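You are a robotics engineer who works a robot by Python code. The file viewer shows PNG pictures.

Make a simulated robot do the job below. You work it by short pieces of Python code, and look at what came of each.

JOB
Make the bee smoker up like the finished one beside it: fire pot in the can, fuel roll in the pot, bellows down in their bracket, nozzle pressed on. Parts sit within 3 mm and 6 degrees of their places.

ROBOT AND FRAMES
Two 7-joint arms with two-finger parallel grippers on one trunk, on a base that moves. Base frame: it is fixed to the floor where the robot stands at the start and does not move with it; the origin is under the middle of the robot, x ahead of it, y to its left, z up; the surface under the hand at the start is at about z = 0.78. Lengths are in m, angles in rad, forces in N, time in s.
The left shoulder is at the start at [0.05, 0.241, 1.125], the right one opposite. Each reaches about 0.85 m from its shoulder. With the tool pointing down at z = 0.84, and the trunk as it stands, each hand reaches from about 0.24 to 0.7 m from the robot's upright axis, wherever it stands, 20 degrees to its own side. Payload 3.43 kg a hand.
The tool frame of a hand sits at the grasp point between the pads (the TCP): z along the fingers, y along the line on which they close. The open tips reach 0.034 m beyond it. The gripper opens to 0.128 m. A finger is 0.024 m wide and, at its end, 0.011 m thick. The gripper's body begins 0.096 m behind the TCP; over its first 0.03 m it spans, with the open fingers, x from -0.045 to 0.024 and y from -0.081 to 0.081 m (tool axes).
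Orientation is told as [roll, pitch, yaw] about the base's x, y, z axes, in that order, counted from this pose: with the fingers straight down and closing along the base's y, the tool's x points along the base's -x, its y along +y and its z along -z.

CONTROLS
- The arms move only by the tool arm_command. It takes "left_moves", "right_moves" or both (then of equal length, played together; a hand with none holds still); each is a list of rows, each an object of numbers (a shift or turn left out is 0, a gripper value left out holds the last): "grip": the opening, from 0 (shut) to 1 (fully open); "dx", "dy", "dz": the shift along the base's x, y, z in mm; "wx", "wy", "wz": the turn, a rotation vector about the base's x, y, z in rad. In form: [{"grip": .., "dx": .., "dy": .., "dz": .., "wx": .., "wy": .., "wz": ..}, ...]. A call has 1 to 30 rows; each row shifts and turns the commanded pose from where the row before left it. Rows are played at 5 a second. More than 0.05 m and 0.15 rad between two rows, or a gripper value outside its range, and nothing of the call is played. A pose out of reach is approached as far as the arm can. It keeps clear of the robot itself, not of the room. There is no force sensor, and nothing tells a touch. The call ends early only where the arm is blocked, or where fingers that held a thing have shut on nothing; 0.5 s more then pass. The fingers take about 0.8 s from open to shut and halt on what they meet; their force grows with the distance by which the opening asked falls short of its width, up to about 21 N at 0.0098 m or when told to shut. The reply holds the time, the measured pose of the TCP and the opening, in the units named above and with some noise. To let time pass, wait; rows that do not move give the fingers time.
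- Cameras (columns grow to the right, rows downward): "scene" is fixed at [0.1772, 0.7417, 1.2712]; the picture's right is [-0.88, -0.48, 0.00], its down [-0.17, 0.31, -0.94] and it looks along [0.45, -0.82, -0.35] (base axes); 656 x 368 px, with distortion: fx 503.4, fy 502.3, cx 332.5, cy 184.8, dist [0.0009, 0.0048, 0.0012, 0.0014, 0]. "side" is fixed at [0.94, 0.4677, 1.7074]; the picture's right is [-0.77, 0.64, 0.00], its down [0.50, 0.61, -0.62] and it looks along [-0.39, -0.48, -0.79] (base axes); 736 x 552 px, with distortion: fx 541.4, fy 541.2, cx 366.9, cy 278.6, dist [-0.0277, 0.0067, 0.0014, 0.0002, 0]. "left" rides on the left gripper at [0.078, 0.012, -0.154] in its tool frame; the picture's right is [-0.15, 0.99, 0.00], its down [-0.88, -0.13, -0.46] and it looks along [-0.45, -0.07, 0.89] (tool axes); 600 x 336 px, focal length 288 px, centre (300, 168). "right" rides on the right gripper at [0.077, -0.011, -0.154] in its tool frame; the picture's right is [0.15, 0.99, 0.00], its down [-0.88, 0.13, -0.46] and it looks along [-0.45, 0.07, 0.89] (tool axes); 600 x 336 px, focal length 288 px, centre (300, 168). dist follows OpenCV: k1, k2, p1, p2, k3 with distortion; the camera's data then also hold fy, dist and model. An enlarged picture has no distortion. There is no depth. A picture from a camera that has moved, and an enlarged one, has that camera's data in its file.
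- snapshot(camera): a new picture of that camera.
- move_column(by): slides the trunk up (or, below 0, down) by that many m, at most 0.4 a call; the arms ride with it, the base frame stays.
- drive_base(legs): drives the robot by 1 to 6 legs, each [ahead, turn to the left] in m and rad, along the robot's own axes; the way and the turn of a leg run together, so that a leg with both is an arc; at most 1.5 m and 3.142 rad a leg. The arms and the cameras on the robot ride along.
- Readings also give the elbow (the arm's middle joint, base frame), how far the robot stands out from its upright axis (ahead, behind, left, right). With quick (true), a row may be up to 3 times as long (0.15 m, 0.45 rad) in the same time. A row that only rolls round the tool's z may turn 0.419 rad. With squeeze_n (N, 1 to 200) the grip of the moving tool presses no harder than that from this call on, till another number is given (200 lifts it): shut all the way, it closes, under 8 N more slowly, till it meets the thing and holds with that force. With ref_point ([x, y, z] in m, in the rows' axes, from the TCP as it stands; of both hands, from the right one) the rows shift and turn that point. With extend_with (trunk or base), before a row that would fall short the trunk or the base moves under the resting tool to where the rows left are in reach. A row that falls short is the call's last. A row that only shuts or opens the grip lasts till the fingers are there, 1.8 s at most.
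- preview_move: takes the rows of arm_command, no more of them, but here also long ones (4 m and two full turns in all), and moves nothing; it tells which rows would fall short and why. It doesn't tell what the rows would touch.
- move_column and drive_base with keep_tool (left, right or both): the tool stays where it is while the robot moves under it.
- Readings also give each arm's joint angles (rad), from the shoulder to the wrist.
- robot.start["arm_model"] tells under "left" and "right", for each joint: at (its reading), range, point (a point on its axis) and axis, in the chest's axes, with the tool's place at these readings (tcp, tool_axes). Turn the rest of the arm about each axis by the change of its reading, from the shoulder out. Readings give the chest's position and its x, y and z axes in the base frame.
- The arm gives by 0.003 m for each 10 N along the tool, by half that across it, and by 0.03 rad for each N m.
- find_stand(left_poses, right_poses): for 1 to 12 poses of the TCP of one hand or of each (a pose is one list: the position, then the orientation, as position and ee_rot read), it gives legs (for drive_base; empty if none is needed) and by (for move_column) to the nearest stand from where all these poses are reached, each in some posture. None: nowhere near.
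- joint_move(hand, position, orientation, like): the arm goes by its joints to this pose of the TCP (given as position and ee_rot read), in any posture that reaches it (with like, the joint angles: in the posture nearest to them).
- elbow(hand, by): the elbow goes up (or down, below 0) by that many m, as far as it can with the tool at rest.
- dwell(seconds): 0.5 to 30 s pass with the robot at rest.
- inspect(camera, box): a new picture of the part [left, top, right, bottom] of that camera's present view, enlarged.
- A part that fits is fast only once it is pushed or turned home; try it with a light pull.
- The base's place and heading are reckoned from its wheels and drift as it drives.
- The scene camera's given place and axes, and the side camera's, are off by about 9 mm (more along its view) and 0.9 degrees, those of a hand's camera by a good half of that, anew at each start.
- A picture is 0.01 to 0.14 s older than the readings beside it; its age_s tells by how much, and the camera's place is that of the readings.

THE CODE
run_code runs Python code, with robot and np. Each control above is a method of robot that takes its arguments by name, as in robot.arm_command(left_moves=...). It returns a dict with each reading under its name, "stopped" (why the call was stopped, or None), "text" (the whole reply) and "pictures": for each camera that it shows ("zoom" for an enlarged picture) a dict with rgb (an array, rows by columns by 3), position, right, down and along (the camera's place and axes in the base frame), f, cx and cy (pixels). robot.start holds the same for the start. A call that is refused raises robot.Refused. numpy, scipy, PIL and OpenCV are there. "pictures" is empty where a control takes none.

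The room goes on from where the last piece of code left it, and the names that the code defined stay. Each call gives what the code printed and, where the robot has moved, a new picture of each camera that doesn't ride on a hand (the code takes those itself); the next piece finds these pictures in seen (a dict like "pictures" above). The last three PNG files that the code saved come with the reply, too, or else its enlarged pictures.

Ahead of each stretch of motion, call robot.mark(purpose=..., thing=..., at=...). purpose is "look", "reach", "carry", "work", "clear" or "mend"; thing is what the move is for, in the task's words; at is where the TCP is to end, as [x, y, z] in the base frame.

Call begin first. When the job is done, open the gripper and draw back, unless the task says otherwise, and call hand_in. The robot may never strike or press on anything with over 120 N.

Request:
begin()

```text
The code runs in /workdir/runs/start0.
clock: 0.0
left_position: [0.3467, 0.137, 1.1731]
left_ee_rot: [0.0, 0.0, 0.0]
left_opening: 0.1282
left_joint angles: [2.164, 0.586, -1.351, 1.74, 2.201, -1.979, 1.346]
left_elbow: [0.2707, 0.3977, 1.2785]
right_position: [0.2744, -0.1309, 1.1544]
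right_ee_rot: [0.002, 0.001, -0.001]
right_opening: 0.1279
right_joint angles: [2.026, 0.585, -1.089, 1.99, -0.857, 2.011, -1.47]
right_elbow: [0.2886, -0.3985, 1.2531]
trunk travel left (down, up): [-0.297, 0.104]
robot x, y, heading: [-0.0002, -0.0005, -0.004]
stands out: [0.392, 0.28, 0.462, 0.466]
chest position: [-0.0003, -0.0011, 1.1249]
chest axes: [[1.0, 0.0, 0.0], [0.0, 1.0, 0.0], [0.0, 0.0, 1.0]]
at 0 s; pictures: scene, side
```

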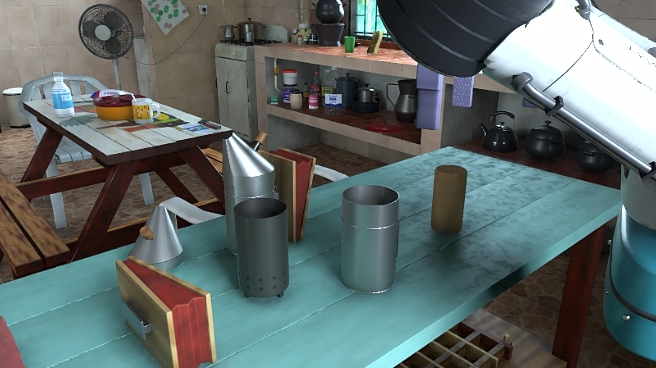

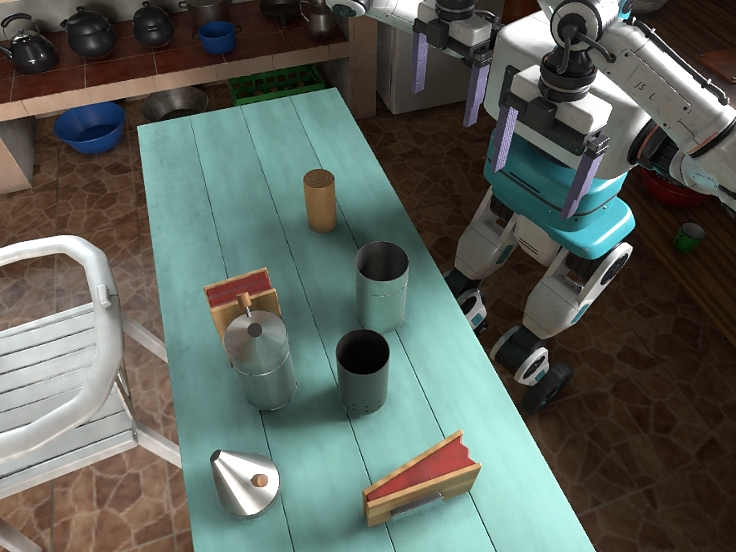

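```python
from PIL import Image
import json
print({k:(v if k not in('pictures','arm_model') else None) for k,v in robot.start.items()})
for c,p in robot.start['pictures'].items():
    print(c,{k:v for k,v in p.items() if k!='rgb'})
print(robot.start['arm_model'])
def save(p,name): Image.fromarray(p['rgb']).save(name)
r=robot.inspect(camera='side',box=[180,240,440,435]); z=r['pictures']['zoom']; print({k:v for k,v in z.items() if k!='rgb'}, z['rgb'].shape); save(z,'a.png')
r=robot.inspect(camera='scene',box=[200,120,420,310]); z=r['pictures']['zoom']; save(z,'b.png')
r=robot.inspect(camera='scene',box=[90,180,260,368]); z=r['pictures']['zoom']; save(z,'c.png')
```

```text
{'stopped': None, 'text': 'clock: 0.0\nleft_position: [0.3467, 0.137, 1.1731]\nleft_ee_rot: [0.0, 0.0, 0.0]\nleft_opening: 0.1282\nleft_joint angles: [2.164, 0.586, -1.351, 1.74, 2.201, -1.979, 1.346]\nleft_elbow: [0.2707, 0.3977, 1.2785]\nright_position: [0.2744, -0.1309, 1.1544]\nright_ee_rot: [0.002, 0.001, -0.001]\nright_opening: 0.1279\nright_joint angles: [2.026, 0.585, -1.089, 1.99, -0.857, 2.011, -1.47]\nright_elbow: [0.2886, -0.3985, 1.2531]\ntrunk travel left (down, up): [-0.297, 0.104]\nrobot x, y, heading: [-0.0002, -0.0005, -0.004]\nstands out: [0.392, 0.28, 0.462, 0.466]\nchest position: [-0.0003, -0.0011, 1.1249]\nchest axes: [[1.0, 0.0, 0.0], [0.0, 1.0, 0.0], [0.0, 0.0, 1.0]]', 'clock': 0.0, 'left_position': [0.3467, 0.137, 1.1731], 'left_ee_rot': [0.0, 0.0, 0.0], 'left_opening': 0.1282, 'left_joint angles': [2.164, 0.586, -1.351, 1.74, 2.201, -1.979, 1.346], 'left_elbow': [0.2707, 0.3977, 1.2785], 'right_position': [0.2744, -0.1309, 1.1544], 'right_ee_rot': [0.002, 0.001, -0.001], 'right_opening': 0.1279, 'right_joint angles': [2.026, 0.585, -1.089, 1.99, -0.857, 2.011, -1.47], 'right_elbow':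 [0.2886, -0.3985, 1.2531], 'trunk travel left (down, up)': [-0.297, 0.104], 'robot x, y, heading': [-0.0002, -0.0005, -0.004], 'stands out': [0.392, 0.28, 0.462, 0.466], 'chest position': [-0.0003, -0.0011, 1.1249], 'chest axes': [[1.0, 0.0, 0.0], [0.0, 1.0, 0.0], [0.0, 0.0, 1.0]], 'pictures': None, 'arm_model': None}
scene {'position': array([0.1772, 0.7417, 1.2712]), 'right': array([-0.8785, -0.4777,  0.    ]), 'down': array([-0.1664,  0.306 , -0.9374]), 'along': array([ 0.4478, -0.8235, -0.3484]), 'f': 503.4, 'cx': 332.5, 'cy': 184.8, 'fy': 502.3, 'dist': array([0.0009, 0.0048, 0.0012, 0.0014, 0.    ]), 'model': 'radial', 'age_s': 0.047}
right {'position': array([ 0.1977, -0.1443,  1.3104]), 'right': array([-0.1454,  0.9894,  0.0011]), 'down': array([0.8801, 0.1289, 0.457 ]), 'along': array([ 0.452 ,  0.0674, -0.8895]), 'f': 288.1, 'cx': 300.0, 'cy': 168.0, 'age_s': 0.036}
left {'position': array([0.2688, 0.1476, 1.328 ]), 'right': array([0.1473, 0.9891, 0.0012]), 'down': array([ 0.8801, -0.1315,  0.4563]), 'along': array([ 0.4515, -0.0661, -0.8899]), 'f': 288.1, 'cx': 300.0, 'cy': 168.0, 'age_s': 0.025}
side {'position': array([0.94  , 0.4677, 1.7074]), 'right': array([-0.7725,  0.635 ,  0.    ]), 'down': array([ 0.499 ,  0.607 , -0.6185]), 'along': array([-0.3927, -0.4778, -0.7858]), 'f': 541.4, 'cx': 366.9, 'cy': 278.6, 'fy': 541.2, 'dist': array([-0.0277,  0.0067,  0.0014,  0.0002,  0.    ]), 'model': 'radial', 'age_s': 0.029}
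{'left': {'at': [2.16456, 0.5873, -1.35158, 1.74027, 2.20051, -1.97938, 1.34495], 'range': [[-1.15192, 2.96706], [-0.40143, 2.56563], [-2.56563, 2.56563], [0.03491, 2.51327], [-2.86234, 2.86234], [-2.00713, 2.00713], [-3.00197, 3.00197]], 'point': [[0.05, 0.1767, 0.0], [0.05, 0.2411, 0.0], [0.1142, 0.2927, 0.0433], [0.2704, 0.3967, 0.154], [0.3049, 0.319, 0.203], [0.3468, 0.1365, 0.2841], [0.3468, 0.1365, 0.2291]], 'axis': [[0.0, -1.0, 0.0], [-0.5595, 0.0, 0.8289], [-0.69, -0.5541, -0.4657], [0.646, -0.1811, -0.7416], [-0.2056, 0.8943, -0.3974], [-0.9746, -0.224, 0.0], [-0.0001, 0.0001, 1.0]], 'slides': [False, False, False, False, False, False, False], 'tcp': [0.3468, 0.1365, 0.0481], 'tool_axes': [[-1.0, 0.0, -0.0001], [0.0, 1.0, -0.0001], [0.0001, -0.0001, -1.0]]}, 'right': {'at': [2.0258, 0.58451, -1.08978, 1.99055, -0.85731, 2.00992, -1.47009], 'range': [[-1.15192, 2.96706], [-0.40143, 2.56563], [-2.56563, 2.56563], [0.03491, 2.51327], [-2.86234, 2.86234], [-2.00713, 2.00713], [-3.00197, 3.00197]], 'point': [[0.05, -0.1768, 0.0], [0.05, -0.2412, 0.0], [0.1197, -0.2925, 0.0341], [0.287, -0.3974, 0.1262], [0.2939, -0.3151, 0.179], [0.2756, -0.1314, 0.266], [0.2756, -0.1314, 0.211]], 'axis': [[0.0, -1.0, 0.0], [0.4395, 0.0, -0.8982], [0.7492, -0.5517, 0.3665], [-0.6189, -0.3859, 0.6841], [-0.0898, 0.9, 0.4265], [-0.995, -0.0994, 0.0003], [-0.0005, 0.0014, -1.0]], 'slides': [False, False, False, False, False, False, False], 'tcp': [0.2755, -0.1311, 0.03], 'tool_axes': [[-1.0, 0.0011, 0.0005], [0.0011, 1.0, 0.0014], [-0.0005, 0.0014, -1.0]]}}
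{'position': array([0.94  , 0.4677, 1.7074]), 'right': array([-0.7725,  0.635 ,  0.    ]), 'down': array([ 0.499 ,  0.607 , -0.6185]), 'along': array([-0.3927, -0.4778, -0.7858]), 'f': 1520.9, 'cx': 528.9, 'cy': 109.0, 'age_s': 0.029} (550, 736, 3)
at 0 s; pictures: a.png, b.png, c.png
```

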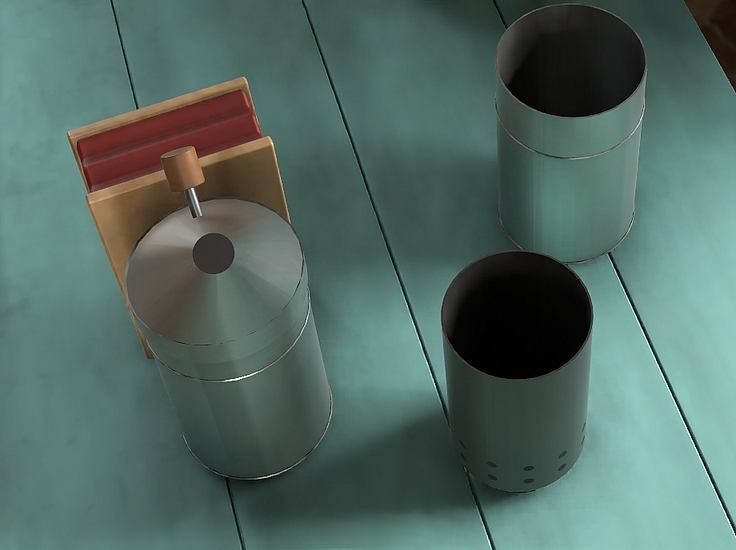

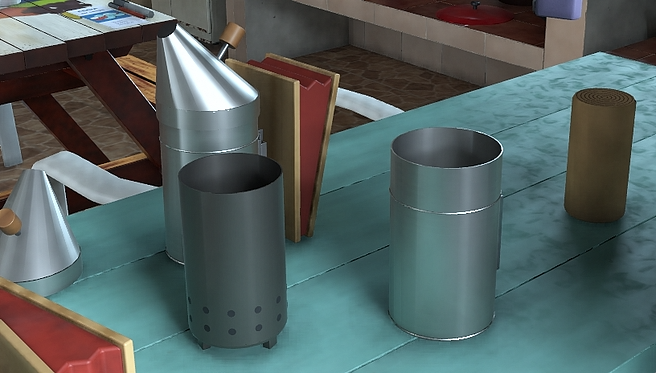

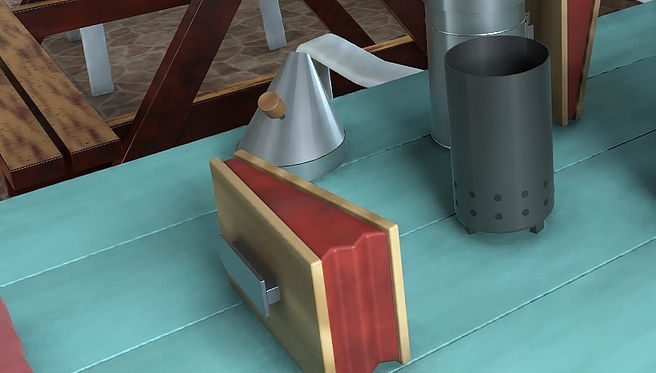

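```python
for c in ['left','right']:
    p=robot.snapshot(camera=c)['pictures'][c]
    Image.fromarray(p['rgb']).resize((1200,672),Image.LANCZOS).save(c+'.png')
r=robot.inspect(camera='side',box=[340,415,500,545]); z=r['pictures']['zoom']; save(z,'a.png')
```

```text
at 0 s; pictures: left.png, right.png, a.png
```

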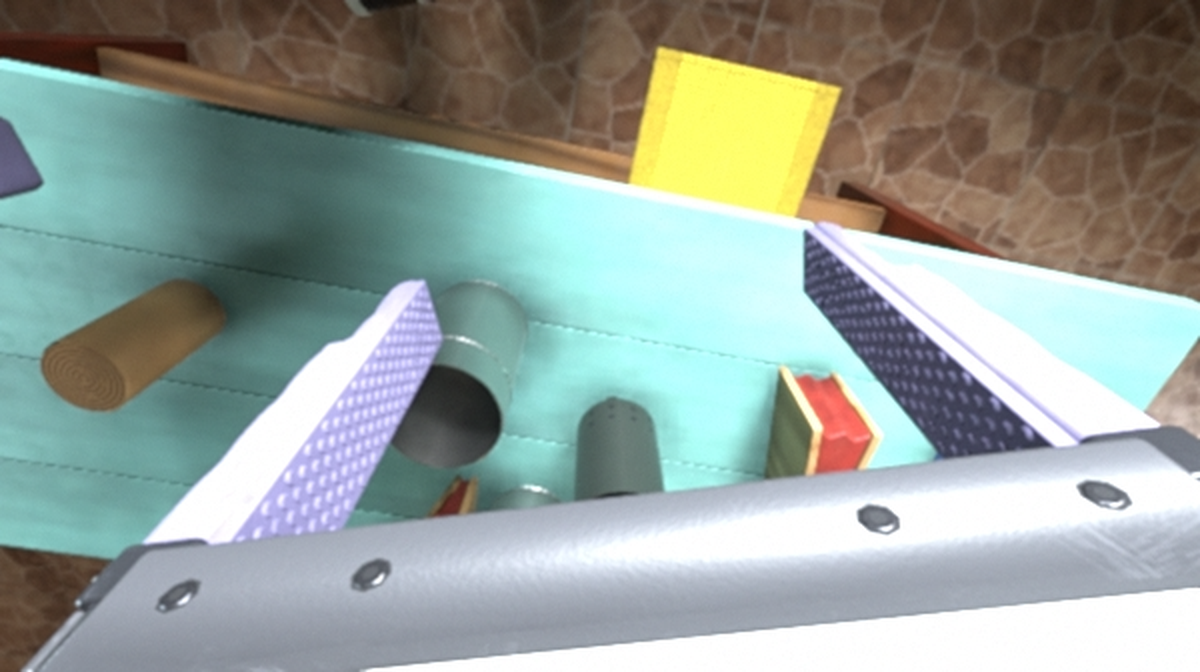

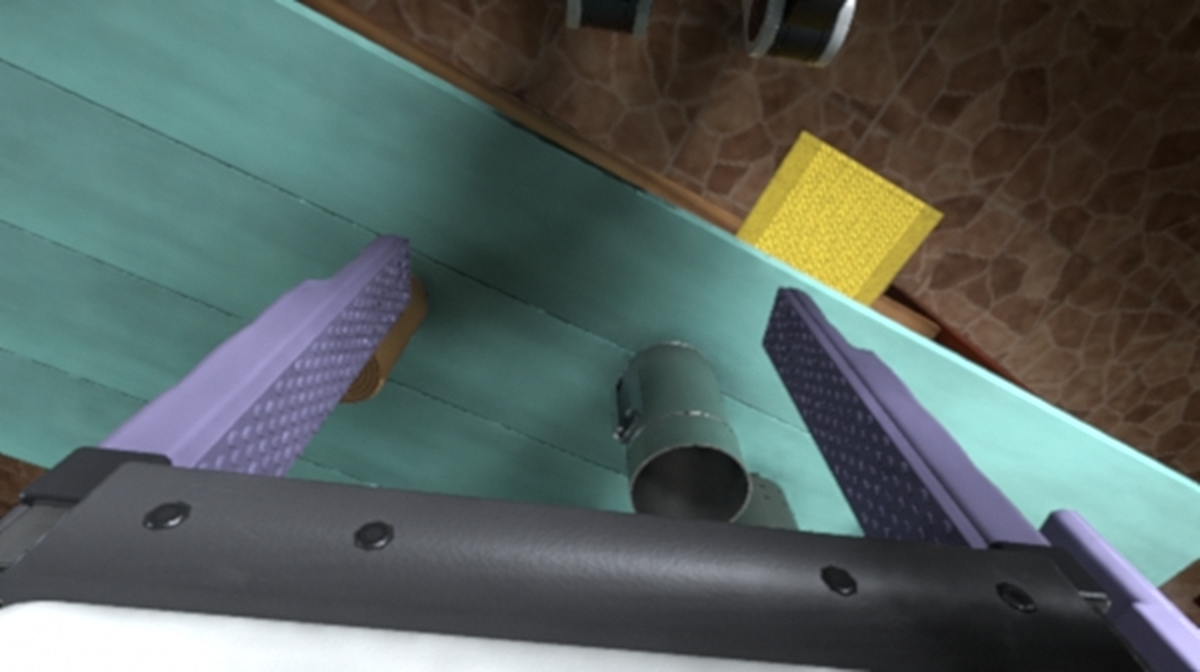

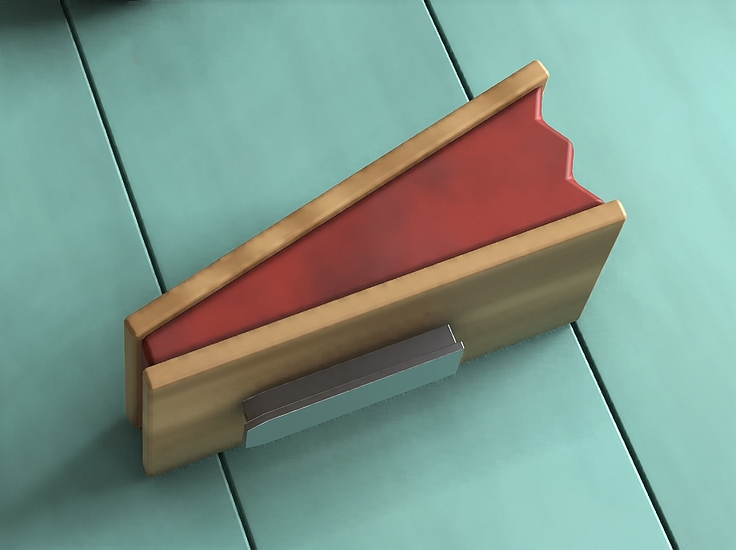

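```python
Z={}
def zoom(cam,box,name):
    r=robot.inspect(camera=cam,box=box); z=r['pictures']['zoom']; Z[name]=z; save(z,name+'.png'); return z
zoom('right',[290,160,390,265],'r_can')
zoom('side',[195,435,295,530],'s_noz')
zoom('scene',[215,125,325,255],'c_model')
```

```text
at 0 s; pictures: r_can.png, s_noz.png, c_model.png
```

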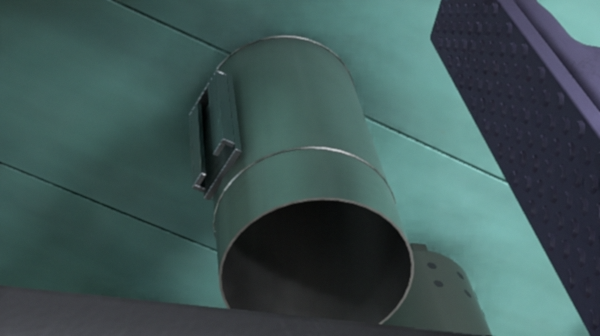

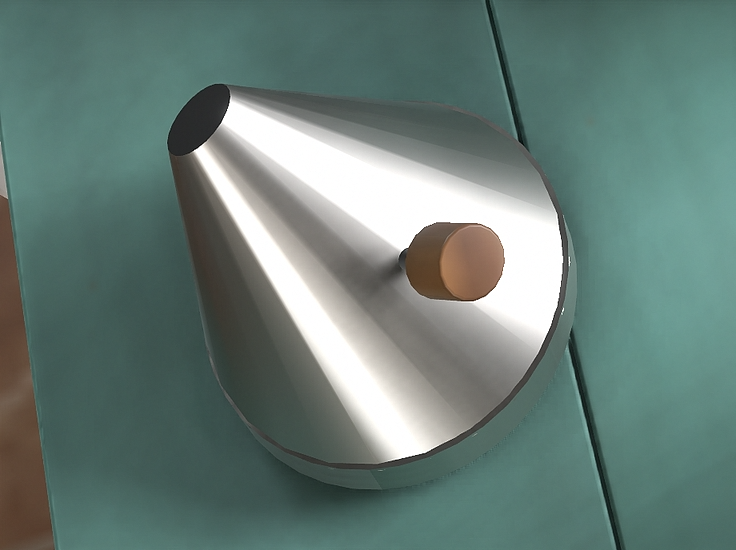

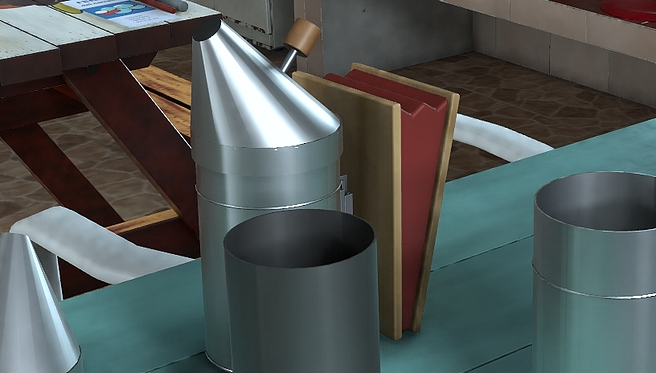

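```python
zoom('side',[325,235,455,340],'s_can')
zoom('side',[305,322,435,422],'s_pot')
zoom('side',[270,163,370,238],'s_roll')
```

```text
at 0 s; pictures: s_can.png, s_pot.png, s_roll.png
```

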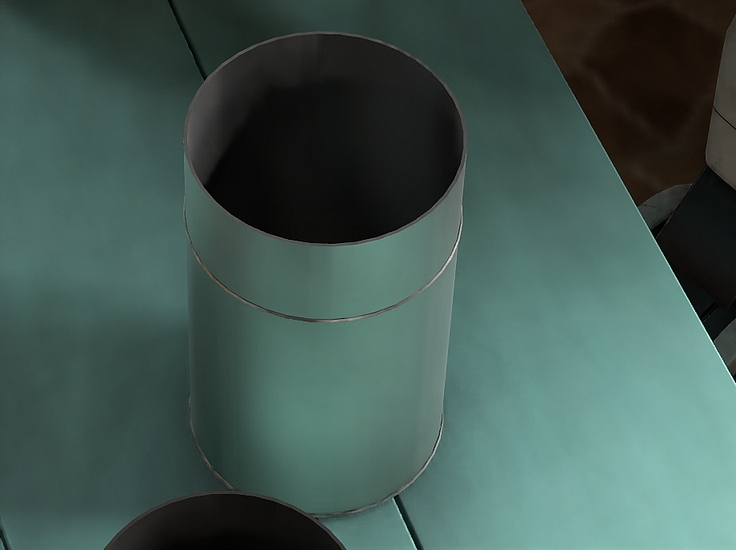

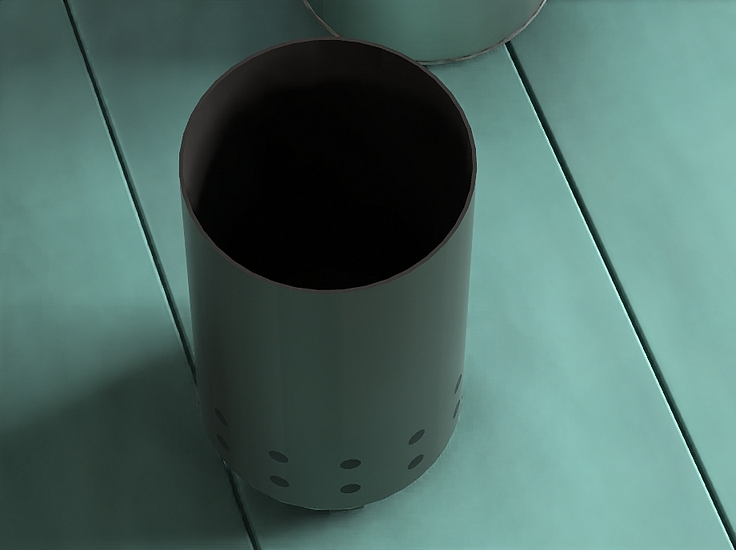

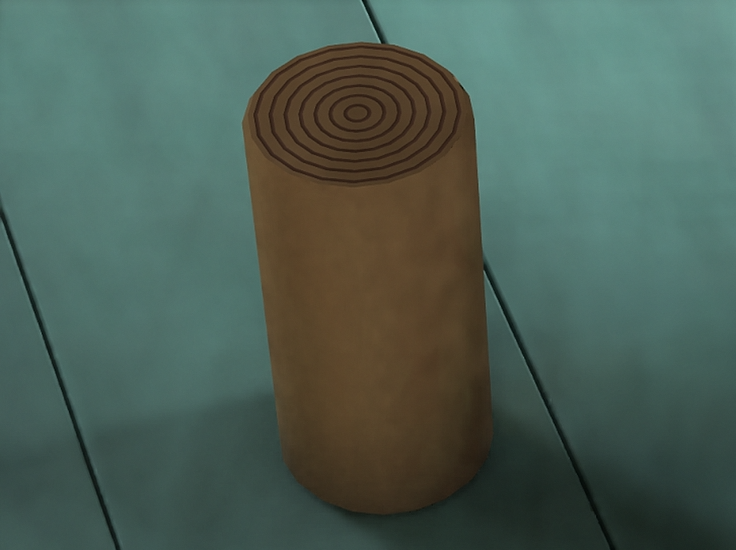

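```python
zoom('scene',[290,180,450,300],'c_can')
zoom('scene',[200,190,340,305],'c_pot')
zoom('scene',[400,160,500,240],'c_roll')
```

```text
at 0 s; pictures: c_can.png, c_pot.png, c_roll.png
```

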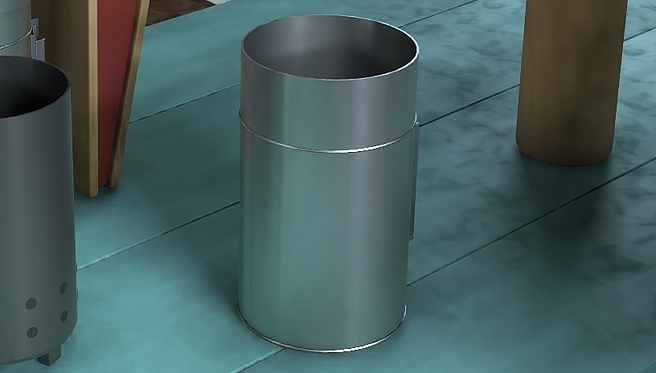

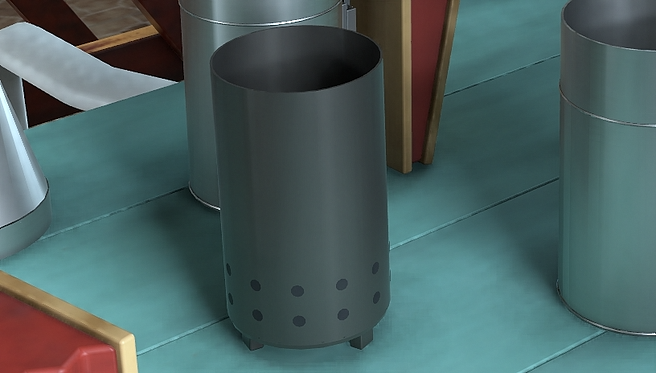

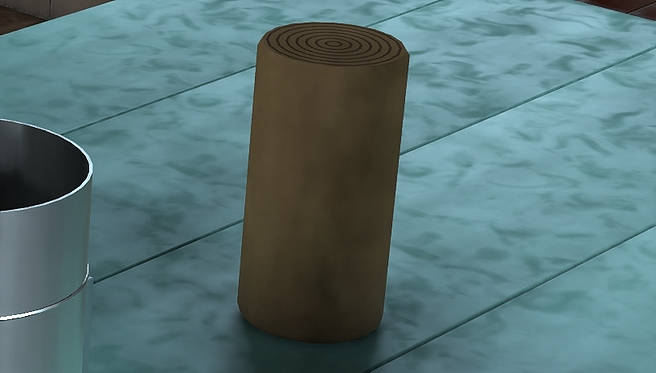

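```python
zoom('side',[480,90,640,230],'s_lh')
zoom('side',[395,15,525,135],'s_rh')
zoom('scene',[390,55,510,140],'c_h')
```

```text
at 0 s; pictures: s_lh.png, s_rh.png, c_h.png
```

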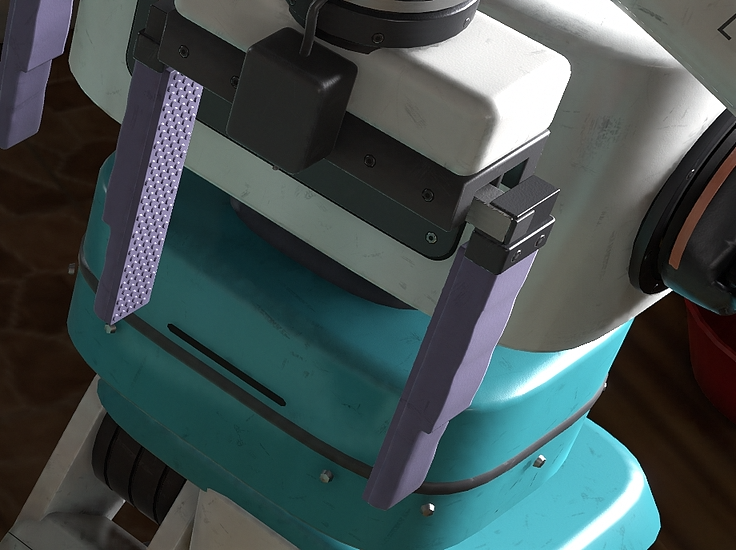

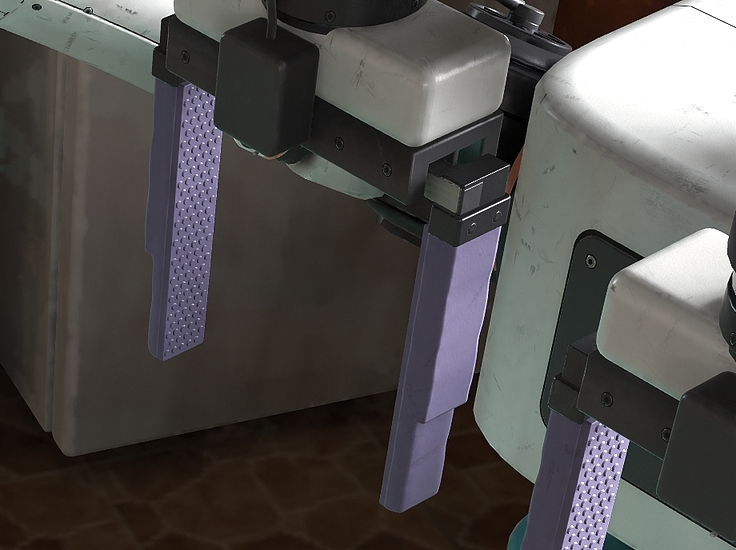

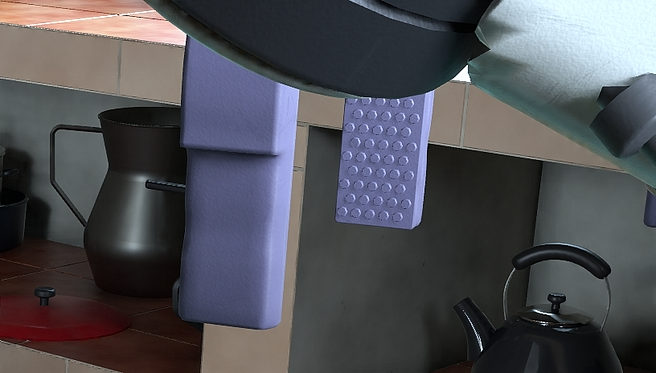

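```python
zoom('left',[170,130,360,260],'l_can')
zoom('left',[5,130,145,215],'l_roll')
zoom('left',[350,170,470,245],'l_bel')
```

```text
at 0 s; pictures: l_can.png, l_roll.png, l_bel.png
```

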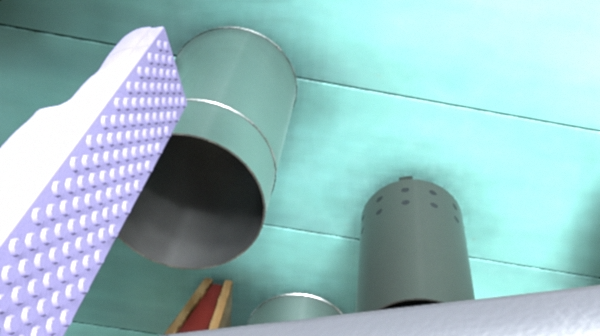

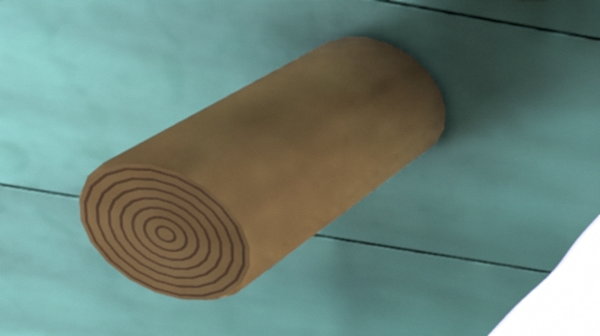

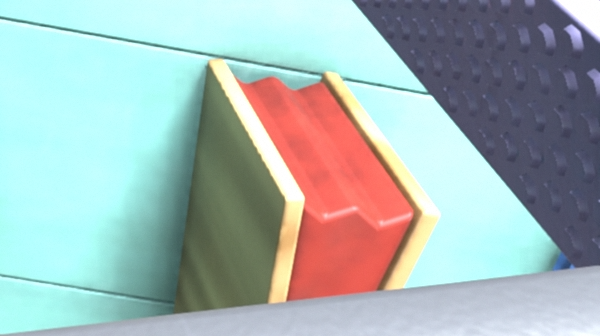

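```python
zoom('scene',[95,250,245,368],'c_bel')
zoom('scene',[110,198,210,275],'c_noz')
zoom('side',[190,262,320,375],'s_model')
```

```text
at 0 s; pictures: c_bel.png, c_noz.png, s_model.png
```

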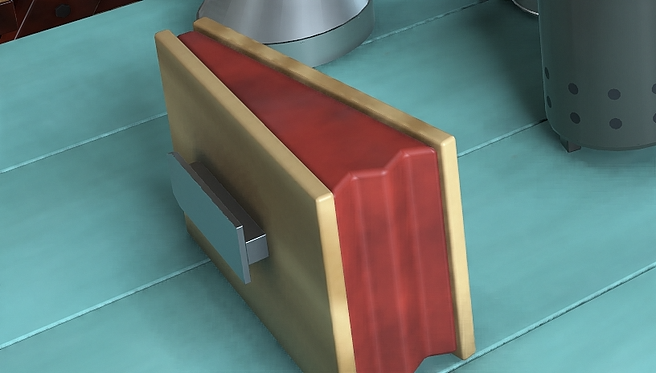

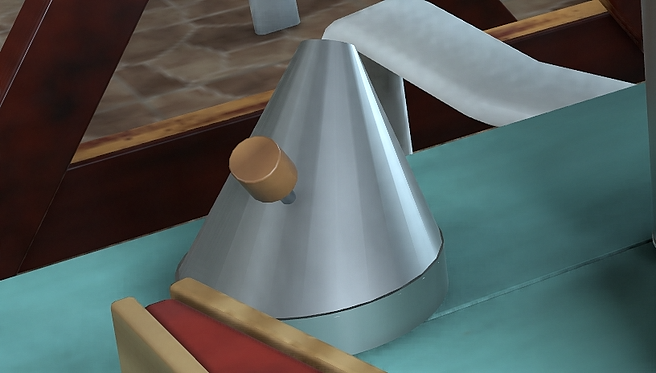

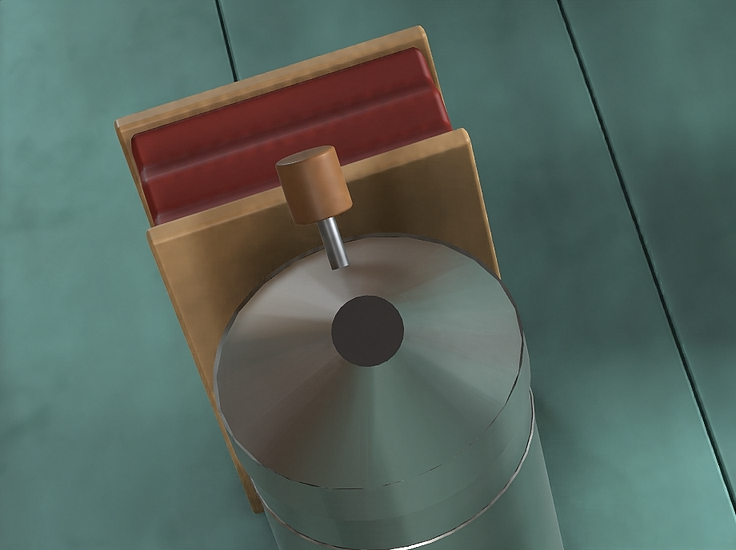

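```python
from scipy.spatial.transform import Rotation as Rot
from scipy.optimize import least_squares
import cv2
CAM={'s':'side','c':'scene','l':'left','r':'right'}
R0=np.diag([-1.,1,-1])
def toolR(e): return Rot.from_euler('xyz',e).as_matrix()@R0
RD={}
def zoom(cam,box,name,sv=True):
    r=robot.inspect(camera=cam,box=[int(b) for b in box]); z=r['pictures']['zoom']; Z[name]=z; RD[name]=r
    if sv: save(z,name+'.png')
    return z
zoom('side',[340,415,500,545],'s_bel',False)
zoom('left',[170,100,450,200],'l_f'); zoom('right',[160,100,440,200],'r_f')
print(RD['l_f']['text'])
for n in Z:
    if n[0] in 'lr': print(n,Z[n]['position'],Z[n]['along'],Z[n]['right'],Z[n]['f'],Z[n]['cx'],Z[n]['cy'])
```

```text
2.14 times; it has an f, cx and cy of its own
r_can [ 0.1977 -0.1443  1.3104] [ 0.452   0.0674 -0.8895] [-0.1454  0.9894  0.0011] 922.0 172.0 25.6
l_can [0.2688 0.1476 1.328 ] [ 0.4515 -0.0661 -0.8899] [0.1473 0.9891 0.0012] 744.7 390.5 98.2
l_roll [0.2688 0.1476 1.328 ] [ 0.4515 -0.0661 -0.8899] [0.1473 0.9891 0.0012] 1139.0 1185.9 150.2
l_bel [0.2688 0.1476 1.328 ] [ 0.4515 -0.0661 -0.8899] [0.1473 0.9891 0.0012] 1290.8 -192.8 -9.0
l_f [0.2688 0.1476 1.328 ] [ 0.4515 -0.0661 -0.8899] [0.1473 0.9891 0.0012] 617.4 278.6 206.6
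r_f [ 0.1977 -0.1443  1.3104] [ 0.452   0.0674 -0.8895] [-0.1454  0.9894  0.0011] 617.4 300.0 206.6
at 0 s; pictures: l_f.png, r_f.png
```

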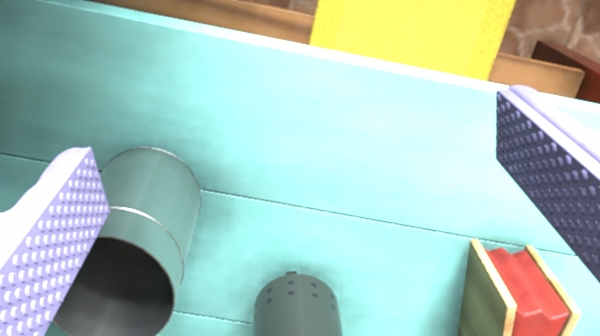

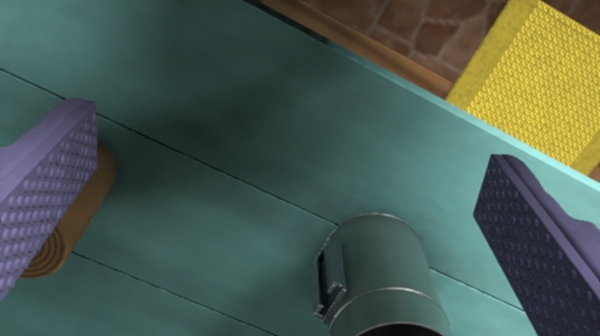

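```python
def tile(names,out,cols=2):
    ims=[Z[n]['rgb'] if isinstance(n,str) else n for n in names]
    h=max(i.shape[0] for i in ims); w=max(i.shape[1] for i in ims)
    rows=(len(ims)+cols-1)//cols
    T=np.zeros((rows*h,cols*w,3),np.uint8)
    for k,i in enumerate(ims): T[(k//cols)*h:(k//cols)*h+i.shape[0],(k%cols)*w:(k%cols)*w+i.shape[1]]=i
    Image.fromarray(T).save(out)
zoom('left',[160,126,260,182],'l_f1',False); zoom('left',[360,104,460,160],'l_f2',False)
zoom('right',[150,108,250,164],'r_f1',False); zoom('right',[340,132,440,188],'r_f2',False)
tile(['l_f1','l_f2','r_f1','r_f2'],'t.png')
def proj0(p,X):
    d=np.asarray(X)-p['position']; z=d@p['along']
    return np.stack([p['cx']+p['f']*(d@p['right'])/z,p['cy']+p['f']*(d@p['down'])/z],-1)
for h,k in(('left','l'),('right','r')):
    P=np.array(robot.start[h+'_position']);R=toolR(robot.start[h+'_ee_rot'])
    for n,s in((k+'_f1',-1),(k+'_f2',1)):
        print(n,[proj0(Z[n],P+R@np.array([x,s*0.064,0.034])).round(1) for x in(0.012,-0.012)])
    z=Z[k+'_f1']; print(R.T@(z['position']-P),R.T@z['right'],R.T@z['down'],R.T@z['along'])
for n,h in(('s_lh','left'),('s_rh','right'),('c_h','left')):
    P=np.array(robot.start[h+'_position']);R=toolR(robot.start[h+'_ee_rot'])
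    print(n,[proj0(Z[n],P+R@np.array([x,s*0.064,0.034])).round(1) for s in(-1,1) for x in(-0.012,0.012)])
print(robot.snapshot(camera='left')['text'])
```

```text
l_f1 [array([291.8,  95.3]), array([348.2, 274.1])]
l_f2 [array([194.2,  70.7]), array([194.7, 265.2])]
[ 0.0779  0.0106 -0.1549] [-0.1473  0.9891 -0.0012] [-0.8801 -0.1315 -0.4563] [-0.4515 -0.0661  0.8899]
r_f1 [array([371.5,  35.9]), array([369.9, 230.4])]
r_f2 [array([329.9,  47.6]), array([272.6, 226.5])]
[ 0.07684252 -0.01316482 -0.15594988] [0.14639035 0.98925403 0.0010249 ] [-0.87951322  0.13069553 -0.45761927] [-0.45282165  0.06607374  0.88918155]
s_lh [array([ 96. , 306.7]), array([135.3, 282.6]), array([345.1, 476.7]), array([384.5, 448.8])]
s_rh [array([144.2, 338.9]), array([185.6, 318.7]), array([359.6, 478.7]), array([401.6, 455.9])]
c_h [array([334.2, 208.9]), array([412.1, 216.3]), array([194.6, 293.2]), array([284.6, 303.6])]
taken
at 0 s; pictures: t.png
```

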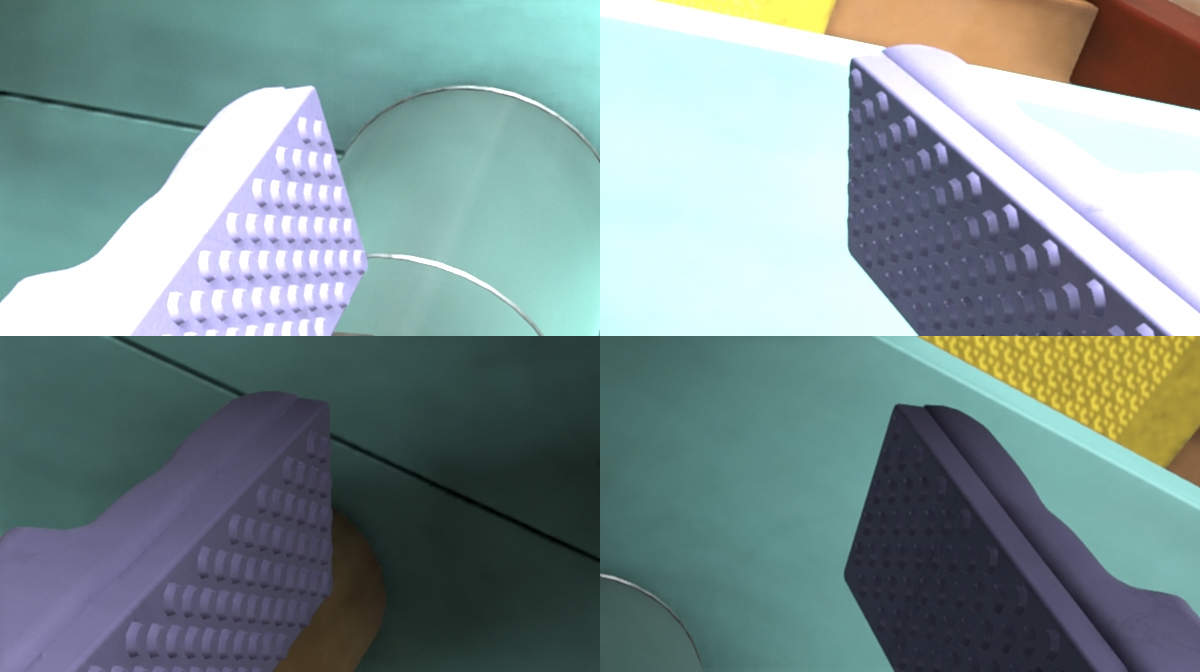

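```python
MOUNT={'left':(np.array([0.078,0.012,-0.154]),np.array([[-0.1473,0.9891,0],[-0.8801,-0.1311,-0.4563],[-0.4513,-0.0672,0.8899]]).T),
       'right':(np.array([0.077,-0.011,-0.154]),np.array([[0.1464,0.9892,0],[-0.8798,0.1302,-0.4572],[-0.4523,0.0669,0.8894]]).T)}
def orth(M):
    u,_,v=np.linalg.svd(M); return u@v
MOUNT={k:(v[0],orth(v[1])) for k,v in MOUNT.items()}
EP={}   # epoch -> hand -> (P,R)
EP[0]={'left':(np.array([0.3467,0.1363,1.1733]),toolR([0,0,0])),'right':(np.array([0.2749,-0.1316,1.1551]),toolR([0.0014,0.0005,-0.001]))}
PE={n:0 for n in Z}
pts=[];circ=[];tool=[]
def P_(name,**obs):
    for k,v in obs.items(): pts.append((k,name,np.array(v,float)))
def C_(name,**obs):
    for k,v in obs.items():
        for q in v: circ.append((k,name,np.array(q,float)))
def T_(pic,hand,X,uv,s=2.): tool.append((pic,hand,np.array(X,float),np.array(uv,float),s))
for pic,h,s,a,b in[('l_f1','left',-1,(314,86),(367,265)),('l_f2','left',1,(253,57),(249,249)),('r_f1','right',-1,(329,66),(331,256)),('r_f2','right',1,(297,69),(245,241)),
   ('s_lh','left',-1,(150,301),(112,325)),('s_rh','right',-1,(204,341),(163,361)),('c_h','left',-1,(412,230),(335,221))]:
    sg=4 if pic[0] in 'lr' else 2
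    T_(pic,h,[0.012,s*0.064,0.034],a,sg);T_(pic,h,[-0.012,s*0.064,0.034],b,sg)
T_('s_lh','left',[-0.012,0.064,0.034],(364,501));T_('s_rh','right',[-0.012,0.064,0.034],(380,504))
C_('can_rim',s_can=[(185.5,140),(465.5,140),(325,33),(330,244)],c_can=[(242,46),(418,50),(330,14.5),(330,80)],l_can=[(265,205),(190,267),(180,134)],r_can=[(220,275),(413,265),(320,199)])
C_('can_base',s_can=[(330,516),(443,420),(189,415)],c_can=[(325,351),(238,305),(406,310)],l_can=[(232,28),(296,85)],r_can=[(283,37)],l_f1=[(470,88)])
C_('can_bead',s_can=[(325,320),(184,212),(463,212)],c_can=[(330,151),(240,115),(417,119)],l_can=[(190,99)],r_can=[(310,148)],l_f1=[(375,256)])
C_('pot_rim',s_pot=[(181,165),(475,165),(330,40),(330,291)],c_pot=[(211,62),(382,54),(297,25),(297,92)],l_can=[(413,300)])
P_('roll_top',s_roll=(357,113),c_roll=(333,43),l_roll=(165,234))
C_('roll_rim',s_roll=[(243,120),(472,110),(358,42),(358,186)],c_roll=[(257,42),(410,52),(330,22)],l_roll=[(80,205),(195,300),(130,163)])
C_('roll_base',s_roll=[(385,514),(493,440),(283,455)],c_roll=[(315,343),(238,303),(383,318)],l_roll=[(360,37),(446,115)])
P_('FW',s_bel=(620,209),c_bel=(325,196),l_bel=(429,214));P_('BW',s_bel=(544,68),c_bel=(449,139),l_bel=(294,199))
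P_('FN',s_bel=(148,378),c_bel=(161,33));P_('BN',s_bel=(129,328),c_bel=(200,21));P_('BWb',l_bel=(217,62),c_bel=(468,357))
P_('knob',s_noz=(472,262),c_noz=(254,159));P_('stem',s_noz=(402,260),c_noz=(290,201))
P_('mknob',s_model=(305,155),c_model=(309,24));P_('mstem',s_model=(340,266),c_model=(284,72));P_('mtip',s_model=(367,331),c_model=(206,28))
P_('mF1',s_model=(466,134),c_model=(397,105));P_('mB1',s_model=(423,31),c_model=(456,95));P_('mF2',s_model=(150,237),c_model=(296,73));P_('mB2',s_model=(117,127),c_model=(355,64))
def camR(p): return orth(np.stack([p['right'],p['down'],p['along']],1))
SOL={}
def cam(pic,S=None):
    S=SOL if S is None else S
    c=CAM[pic[0]]; p=Z[pic]; d=S.get('cam_'+c,np.zeros(6))
    if c in('side','scene'): pos,R=p['position'],camR(p)
    else:
        P,Rt=hand(PE[pic],c,S); pos=P+Rt@MOUNT[c][0]; R=Rt@MOUNT[c][1]
    return pos+R@d[:3],R@Rot.from_rotvec(d[3:]).as_matrix(),p['f'],np.array([p['cx'],p['cy']])
def hand(e,h,S=None):
    S=SOL if S is None else S
    P,R=EP[e][h]; d=S.get(f'ep_{e}_{h}',np.zeros(6)); return P+d[:3],Rot.from_rotvec(d[3:]).as_matrix()@R
def pj(c,X):
    q=(np.asarray(X)-c[0])@c[1]; return c[3]+c[2]*q[...,:2]/q[...,2:]
def proj(pic,X): return pj(cam(pic),X)
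def ray(pic,uv):
    c=cam(pic); d=c[1]@np.r_[(np.array(uv)-c[3])/c[2],1]; return c[0],d/np.linalg.norm(d)
def onz(pic,uv,z):
    o,d=ray(pic,uv); return o+d*(z-o[2])/d[2]
def onplane(pic,uv,p0,n):
    o,d=ray(pic,uv); return o+d*((np.array(p0)-o)@n)/(d@n)
def tri(**obs):
    A=np.zeros((3,3));b=np.zeros(3)
    for k,v in obs.items():
        o,d=ray(k,v);M=np.eye(3)-np.outer(d,d);A+=M;b+=M@o
    return np.linalg.solve(A,b)
TH=np.linspace(0,2*np.pi,181)
def cpts(c): return np.stack([c[0]+c[3]*np.cos(TH),c[1]+c[3]*np.sin(TH),np.full_like(TH,c[2])],1)
def cdist(poly,q):
    m=(poly[1:]+poly[:-1])/2; i=np.argmin(((m-q)**2).sum(1)); t=poly[i+1]-poly[i]; t/=np.linalg.norm(t); e=q-poly[i]; return t[0]*e[1]-t[1]*e[0]
def solve(verbose=True):
    global SOL
    S=dict(SOL)
    for c in CAM.values(): S.setdefault('cam_'+c,np.zeros(6))
    for o in pts+circ:
        if o[0][0] in 'lr': S.setdefault(f'ep_{PE[o[0]]}_{CAM[o[0][0]]}',np.zeros(6))
    for o in tool: S.setdefault(f'ep_{PE[o[0]]}_{o[1]}',np.zeros(6))
    for n in {o[1] for o in pts}:
        if n not in S: S[n]=tri(**{o[0]:o[2] for o in pts if o[1]==n})
    keys=list(S); ix=np.cumsum([0]+[len(S[k]) for k in keys])
    un=lambda x:{k:x[ix[i]:ix[i+1]] for i,k in enumerate(keys)}
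    lab=[]
    def res(x,L=False):
        s=un(x); r=[]; cc={}; pc={}
        def C(p):
            if p not in cc: cc[p]=cam(p,s)
            return cc[p]
        def add(v,l):
            v=np.atleast_1d(v); r.extend(v)
            if L: lab.extend([l]*len(v))
        for p,n,uv in pts: add((pj(C(p),s[n])-uv)/2.5,(p,n))
        for p,n,uv in circ:
            if (p,n) not in pc: pc[p,n]=pj(C(p),cpts(s[n]))
            add(cdist(pc[p,n],uv)/1.2,(p,n,tuple(uv)))
        for p,h,X,uv,sg in tool:
            P,R=hand(PE[p],h,s); add((pj(C(p),P+R@X)-uv)/sg,(p,h,tuple(uv)))
        for k in keys:
            if k in('cam_side','cam_scene'): add(s[k]/np.array([.007,.007,.014,.011,.011,.011]),k)
            elif k.startswith('cam_'): add(s[k]/np.array([.004,.004,.007,.007,.007,.007]),k)
            elif k.startswith('ep_'): add(s[k]/np.array([.0006]*3+[.001]*3),k)
        for a,b in COAX: add((s[a][:2]-s[b][:2])/0.0001,(a,b))
        return np.array(r)
    o=least_squares(res,np.concatenate([S[k] for k in keys]),x_scale=0.001,loss='soft_l1',f_scale=1.5)
    SOL=un(o.x); r=res(o.x,True); sd=un(np.sqrt(np.diag(np.linalg.pinv(o.jac.T@o.jac))))
    if verbose:
        for k in keys: print(k,SOL[k].round(4),(sd[k]*1000).round(1))
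    print('rms',np.sqrt((r**2).mean()),[(lab[i],round(r[i],1)) for i in np.where(abs(r)>2)[0]])
COAX=[('can_rim','can_base'),('can_rim','can_bead'),('roll_top','roll_rim'),('roll_top','roll_base')]
a=tri(s_can=(326,138),c_can=(330,47)); b=tri(s_pot=(328,165),c_pot=(297,58)); c=tri(s_roll=(357,113),c_roll=(333,43)); print(a,b,c)
SOL.update(can_rim=np.r_[a,.05],can_base=np.r_[a[:2],.78,.05],can_bead=np.r_[a[:2],a[2]-.04,.05],pot_rim=np.r_[b,.043],roll_rim=np.r_[c,.033],roll_base=np.r_[c[:2],.78,.033])
np.set_printoptions(suppress=True,precision=4,linewidth=160)
solve()
```

```text
[ 0.51116263 -0.01003469  0.94616653] [0.65769245 0.11349515 0.93889194] [ 0.44887033 -0.2954568   0.91907776]
can_rim [ 0.5101 -0.0207  0.9514  0.0488] [0.9 1.  1.2 0.2]
can_base [ 0.5101 -0.0207  0.7861  0.0499] [0.9 1.  1.9 0.3]
can_bead [ 0.5101 -0.0207  0.9108  0.0501] [0.9 1.  1.4 0.3]
pot_rim [0.6541 0.1033 0.9438 0.0432] [1.4 1.1 1.3 0.3]
roll_rim [ 0.4487 -0.308   0.9218  0.0336] [1.1 1.8 1.8 0.3]
roll_base [ 0.4487 -0.308   0.7856  0.0343] [1.1 1.9 2.3 0.3]
cam_side [ 0.0009  0.0002  0.0088  0.0111 -0.0061 -0.0068] [2.9 2.4 3.4 2.4 2.5 2.2]
cam_scene [ 0.0037 -0.0087  0.0188 -0.0031  0.0024 -0.0034] [2.2 2.4 2.7 3.1 2.7 2.2]
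cam_left [-0.0051  0.0033  0.0049  0.0093 -0.0017  0.0003] [0.6 0.6 0.7 2.5 2.4 2.7]
cam_right [ 0.0014 -0.0026 -0.0006 -0.0036  0.0012  0.0072] [1.  0.9 0.7 3.7 4.3 3.8]
ep_0_left [-0.     -0.0004  0.0001 -0.      0.0002 -0.0001] [0.6 0.6 0.5 1.  1.  1. ]
ep_0_right [ 0.0001  0.0005 -0.0001  0.     -0.0001  0.    ] [0.6 0.7 0.5 1.  1.  1. ]
BN [0.7842 0.267  0.8961] [2.3 1.7 2.1]
mF2 [ 0.8109 -0.1082  0.9646] [2.  2.5 2.5]
mF1 [ 0.7025 -0.0773  0.9654] [1.7 2.1 2.2]
stem [0.8992 0.1245 0.8344] [2.5 1.8 2.4]
roll_top [ 0.4487 -0.308   0.9226] [1.1 1.8 1.9]
mstem [ 0.7716 -0.0407  0.9878] [1.9 2.2 2.3]
mtip [0.7879 0.0159 1.0308] [2.  1.9 2. ]
mB2 [ 0.7958 -0.1626  0.9595] [2.  2.7 2.6]
BWb [0.6072 0.2905 0.7837] [2.1 1.6 2.6]
mB1 [ 0.687  -0.1315  0.9601] [1.7 2.3 2.3]
mknob [ 0.7647 -0.0642  1.018 ] [1.9 2.2 2.1]
knob [0.8863 0.1492 0.8663] [2.5 1.8 2.2]
BW [0.6062 0.29   0.8972] [1.6 1.4 1.8]
FN [0.7898 0.2844 0.8968] [2.3 1.7 2.2]
FW [0.6225 0.3445 0.8965] [1.7 1.5 1.8]
rms 0.6128676776063219 [(('s_roll', 'roll_rim', (np.float64(358.0), np.float64(186.0))), np.float64(-3.1)), (('c_roll', 'roll_rim', (np.float64(257.0), np.float64(42.0))), np.float64(3.0))]
at 0 s; pictures: none, as the robot has not moved
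```

```python
def zoom(cam,box,name,sv=True):
    r=robot.inspect(camera=cam,box=[int(b) for b in box]); z=r['pictures']['zoom']; Z[name]=z; PE[name]=max(EP)
    if sv: save(z,name+'.png')
    return z
zoom('side',[380,130,700,440],'s_base'); zoom('scene',[380,130,656,368],'c_base'); zoom('side',[0,0,736,552],'s_all')
zoom('left',[0,0,600,336],'l_all',False);zoom('right',[0,0,600,336],'r_all',False)
for uv in[(0,30),(300,90),(595,149)]: print('edge',onz('l_all',uv,0.784))
for uv in[(148,0),(370,119),(599,246)]: print('edge',onz('r_all',uv,0.784))
```

```text
edge [ 0.207  -0.3628  0.784 ]
edge [0.3813 0.1251 0.784 ]
edge [0.5865 0.6993 0.784 ]
edge [ 0.2023 -0.3782  0.784 ]
edge [0.3427 0.016  0.784 ]
edge [0.5748 0.6412 0.784 ]
at 0 s; pictures: s_base.png, c_base.png, s_all.png
```

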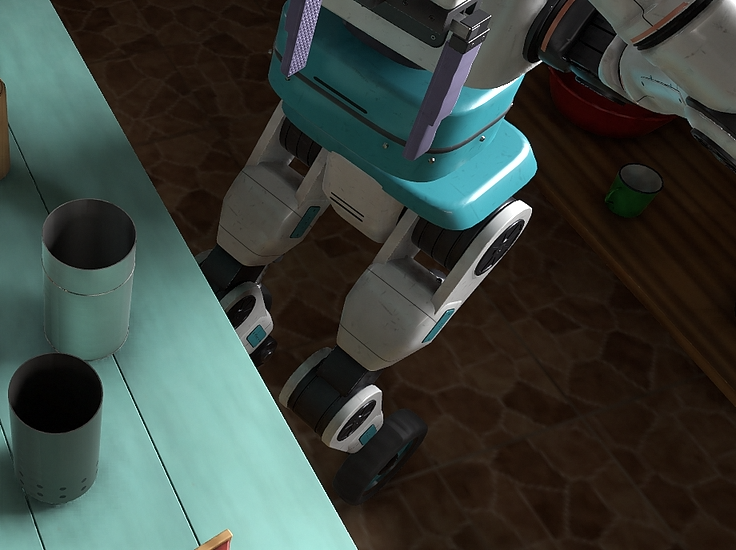

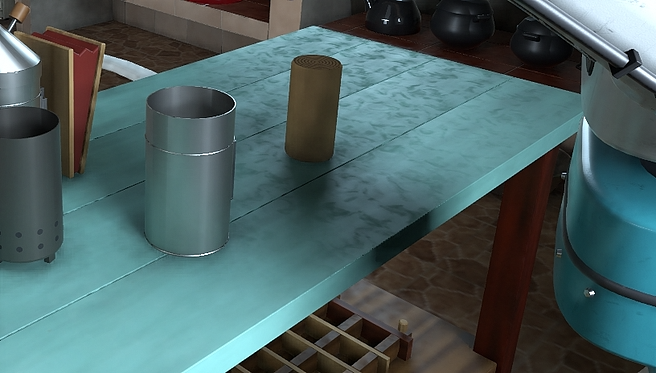

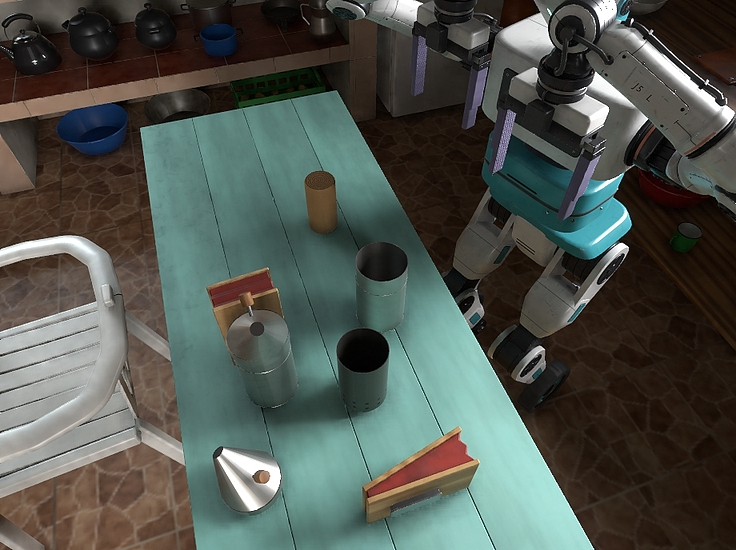

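```python
zoom('right',[260,0,500,170],'r_floor'); zoom('left',[150,0,500,135],'l_floor'); zoom('side',[470,310,590,420],'s_knee')
print(tri(l_all=(329,24),r_all=(402,66)),tri(l_all=(420,43),r_all=(471,107)))
for z in(0.0,0.1,0.2,0.3,0.4):
    n=np.array([0.941,-0.339,0])
    print(z,'shelf',[ (onz('l_all',uv,z)@n).round(3) for uv in[(50,24),(315,78),(442,104)]],[(onz('r_all',uv,z)@n).round(3) for uv in[(370,109),(469,163)]], (onz('c_base',(400,297),z)@n).round(3))
```

```text
[0.2885 0.2349 0.2625] [0.3929 0.5353 0.2569]
0.0 shelf [np.float64(0.412), np.float64(0.408), np.float64(0.406)] [np.float64(0.405), np.float64(0.403)] 0.777
0.1 shelf [np.float64(0.396), np.float64(0.393), np.float64(0.392)] [np.float64(0.392), np.float64(0.39)] 0.71
0.2 shelf [np.float64(0.381), np.float64(0.378), np.float64(0.377)] [np.float64(0.379), np.float64(0.377)] 0.644
0.3 shelf [np.float64(0.366), np.float64(0.363), np.float64(0.362)] [np.float64(0.365), np.float64(0.364)] 0.577
0.4 shelf [np.float64(0.35), np.float64(0.348), np.float64(0.347)] [np.float64(0.352), np.float64(0.351)] 0.51
at 0 s; pictures: r_floor.png, l_floor.png, s_knee.png
```

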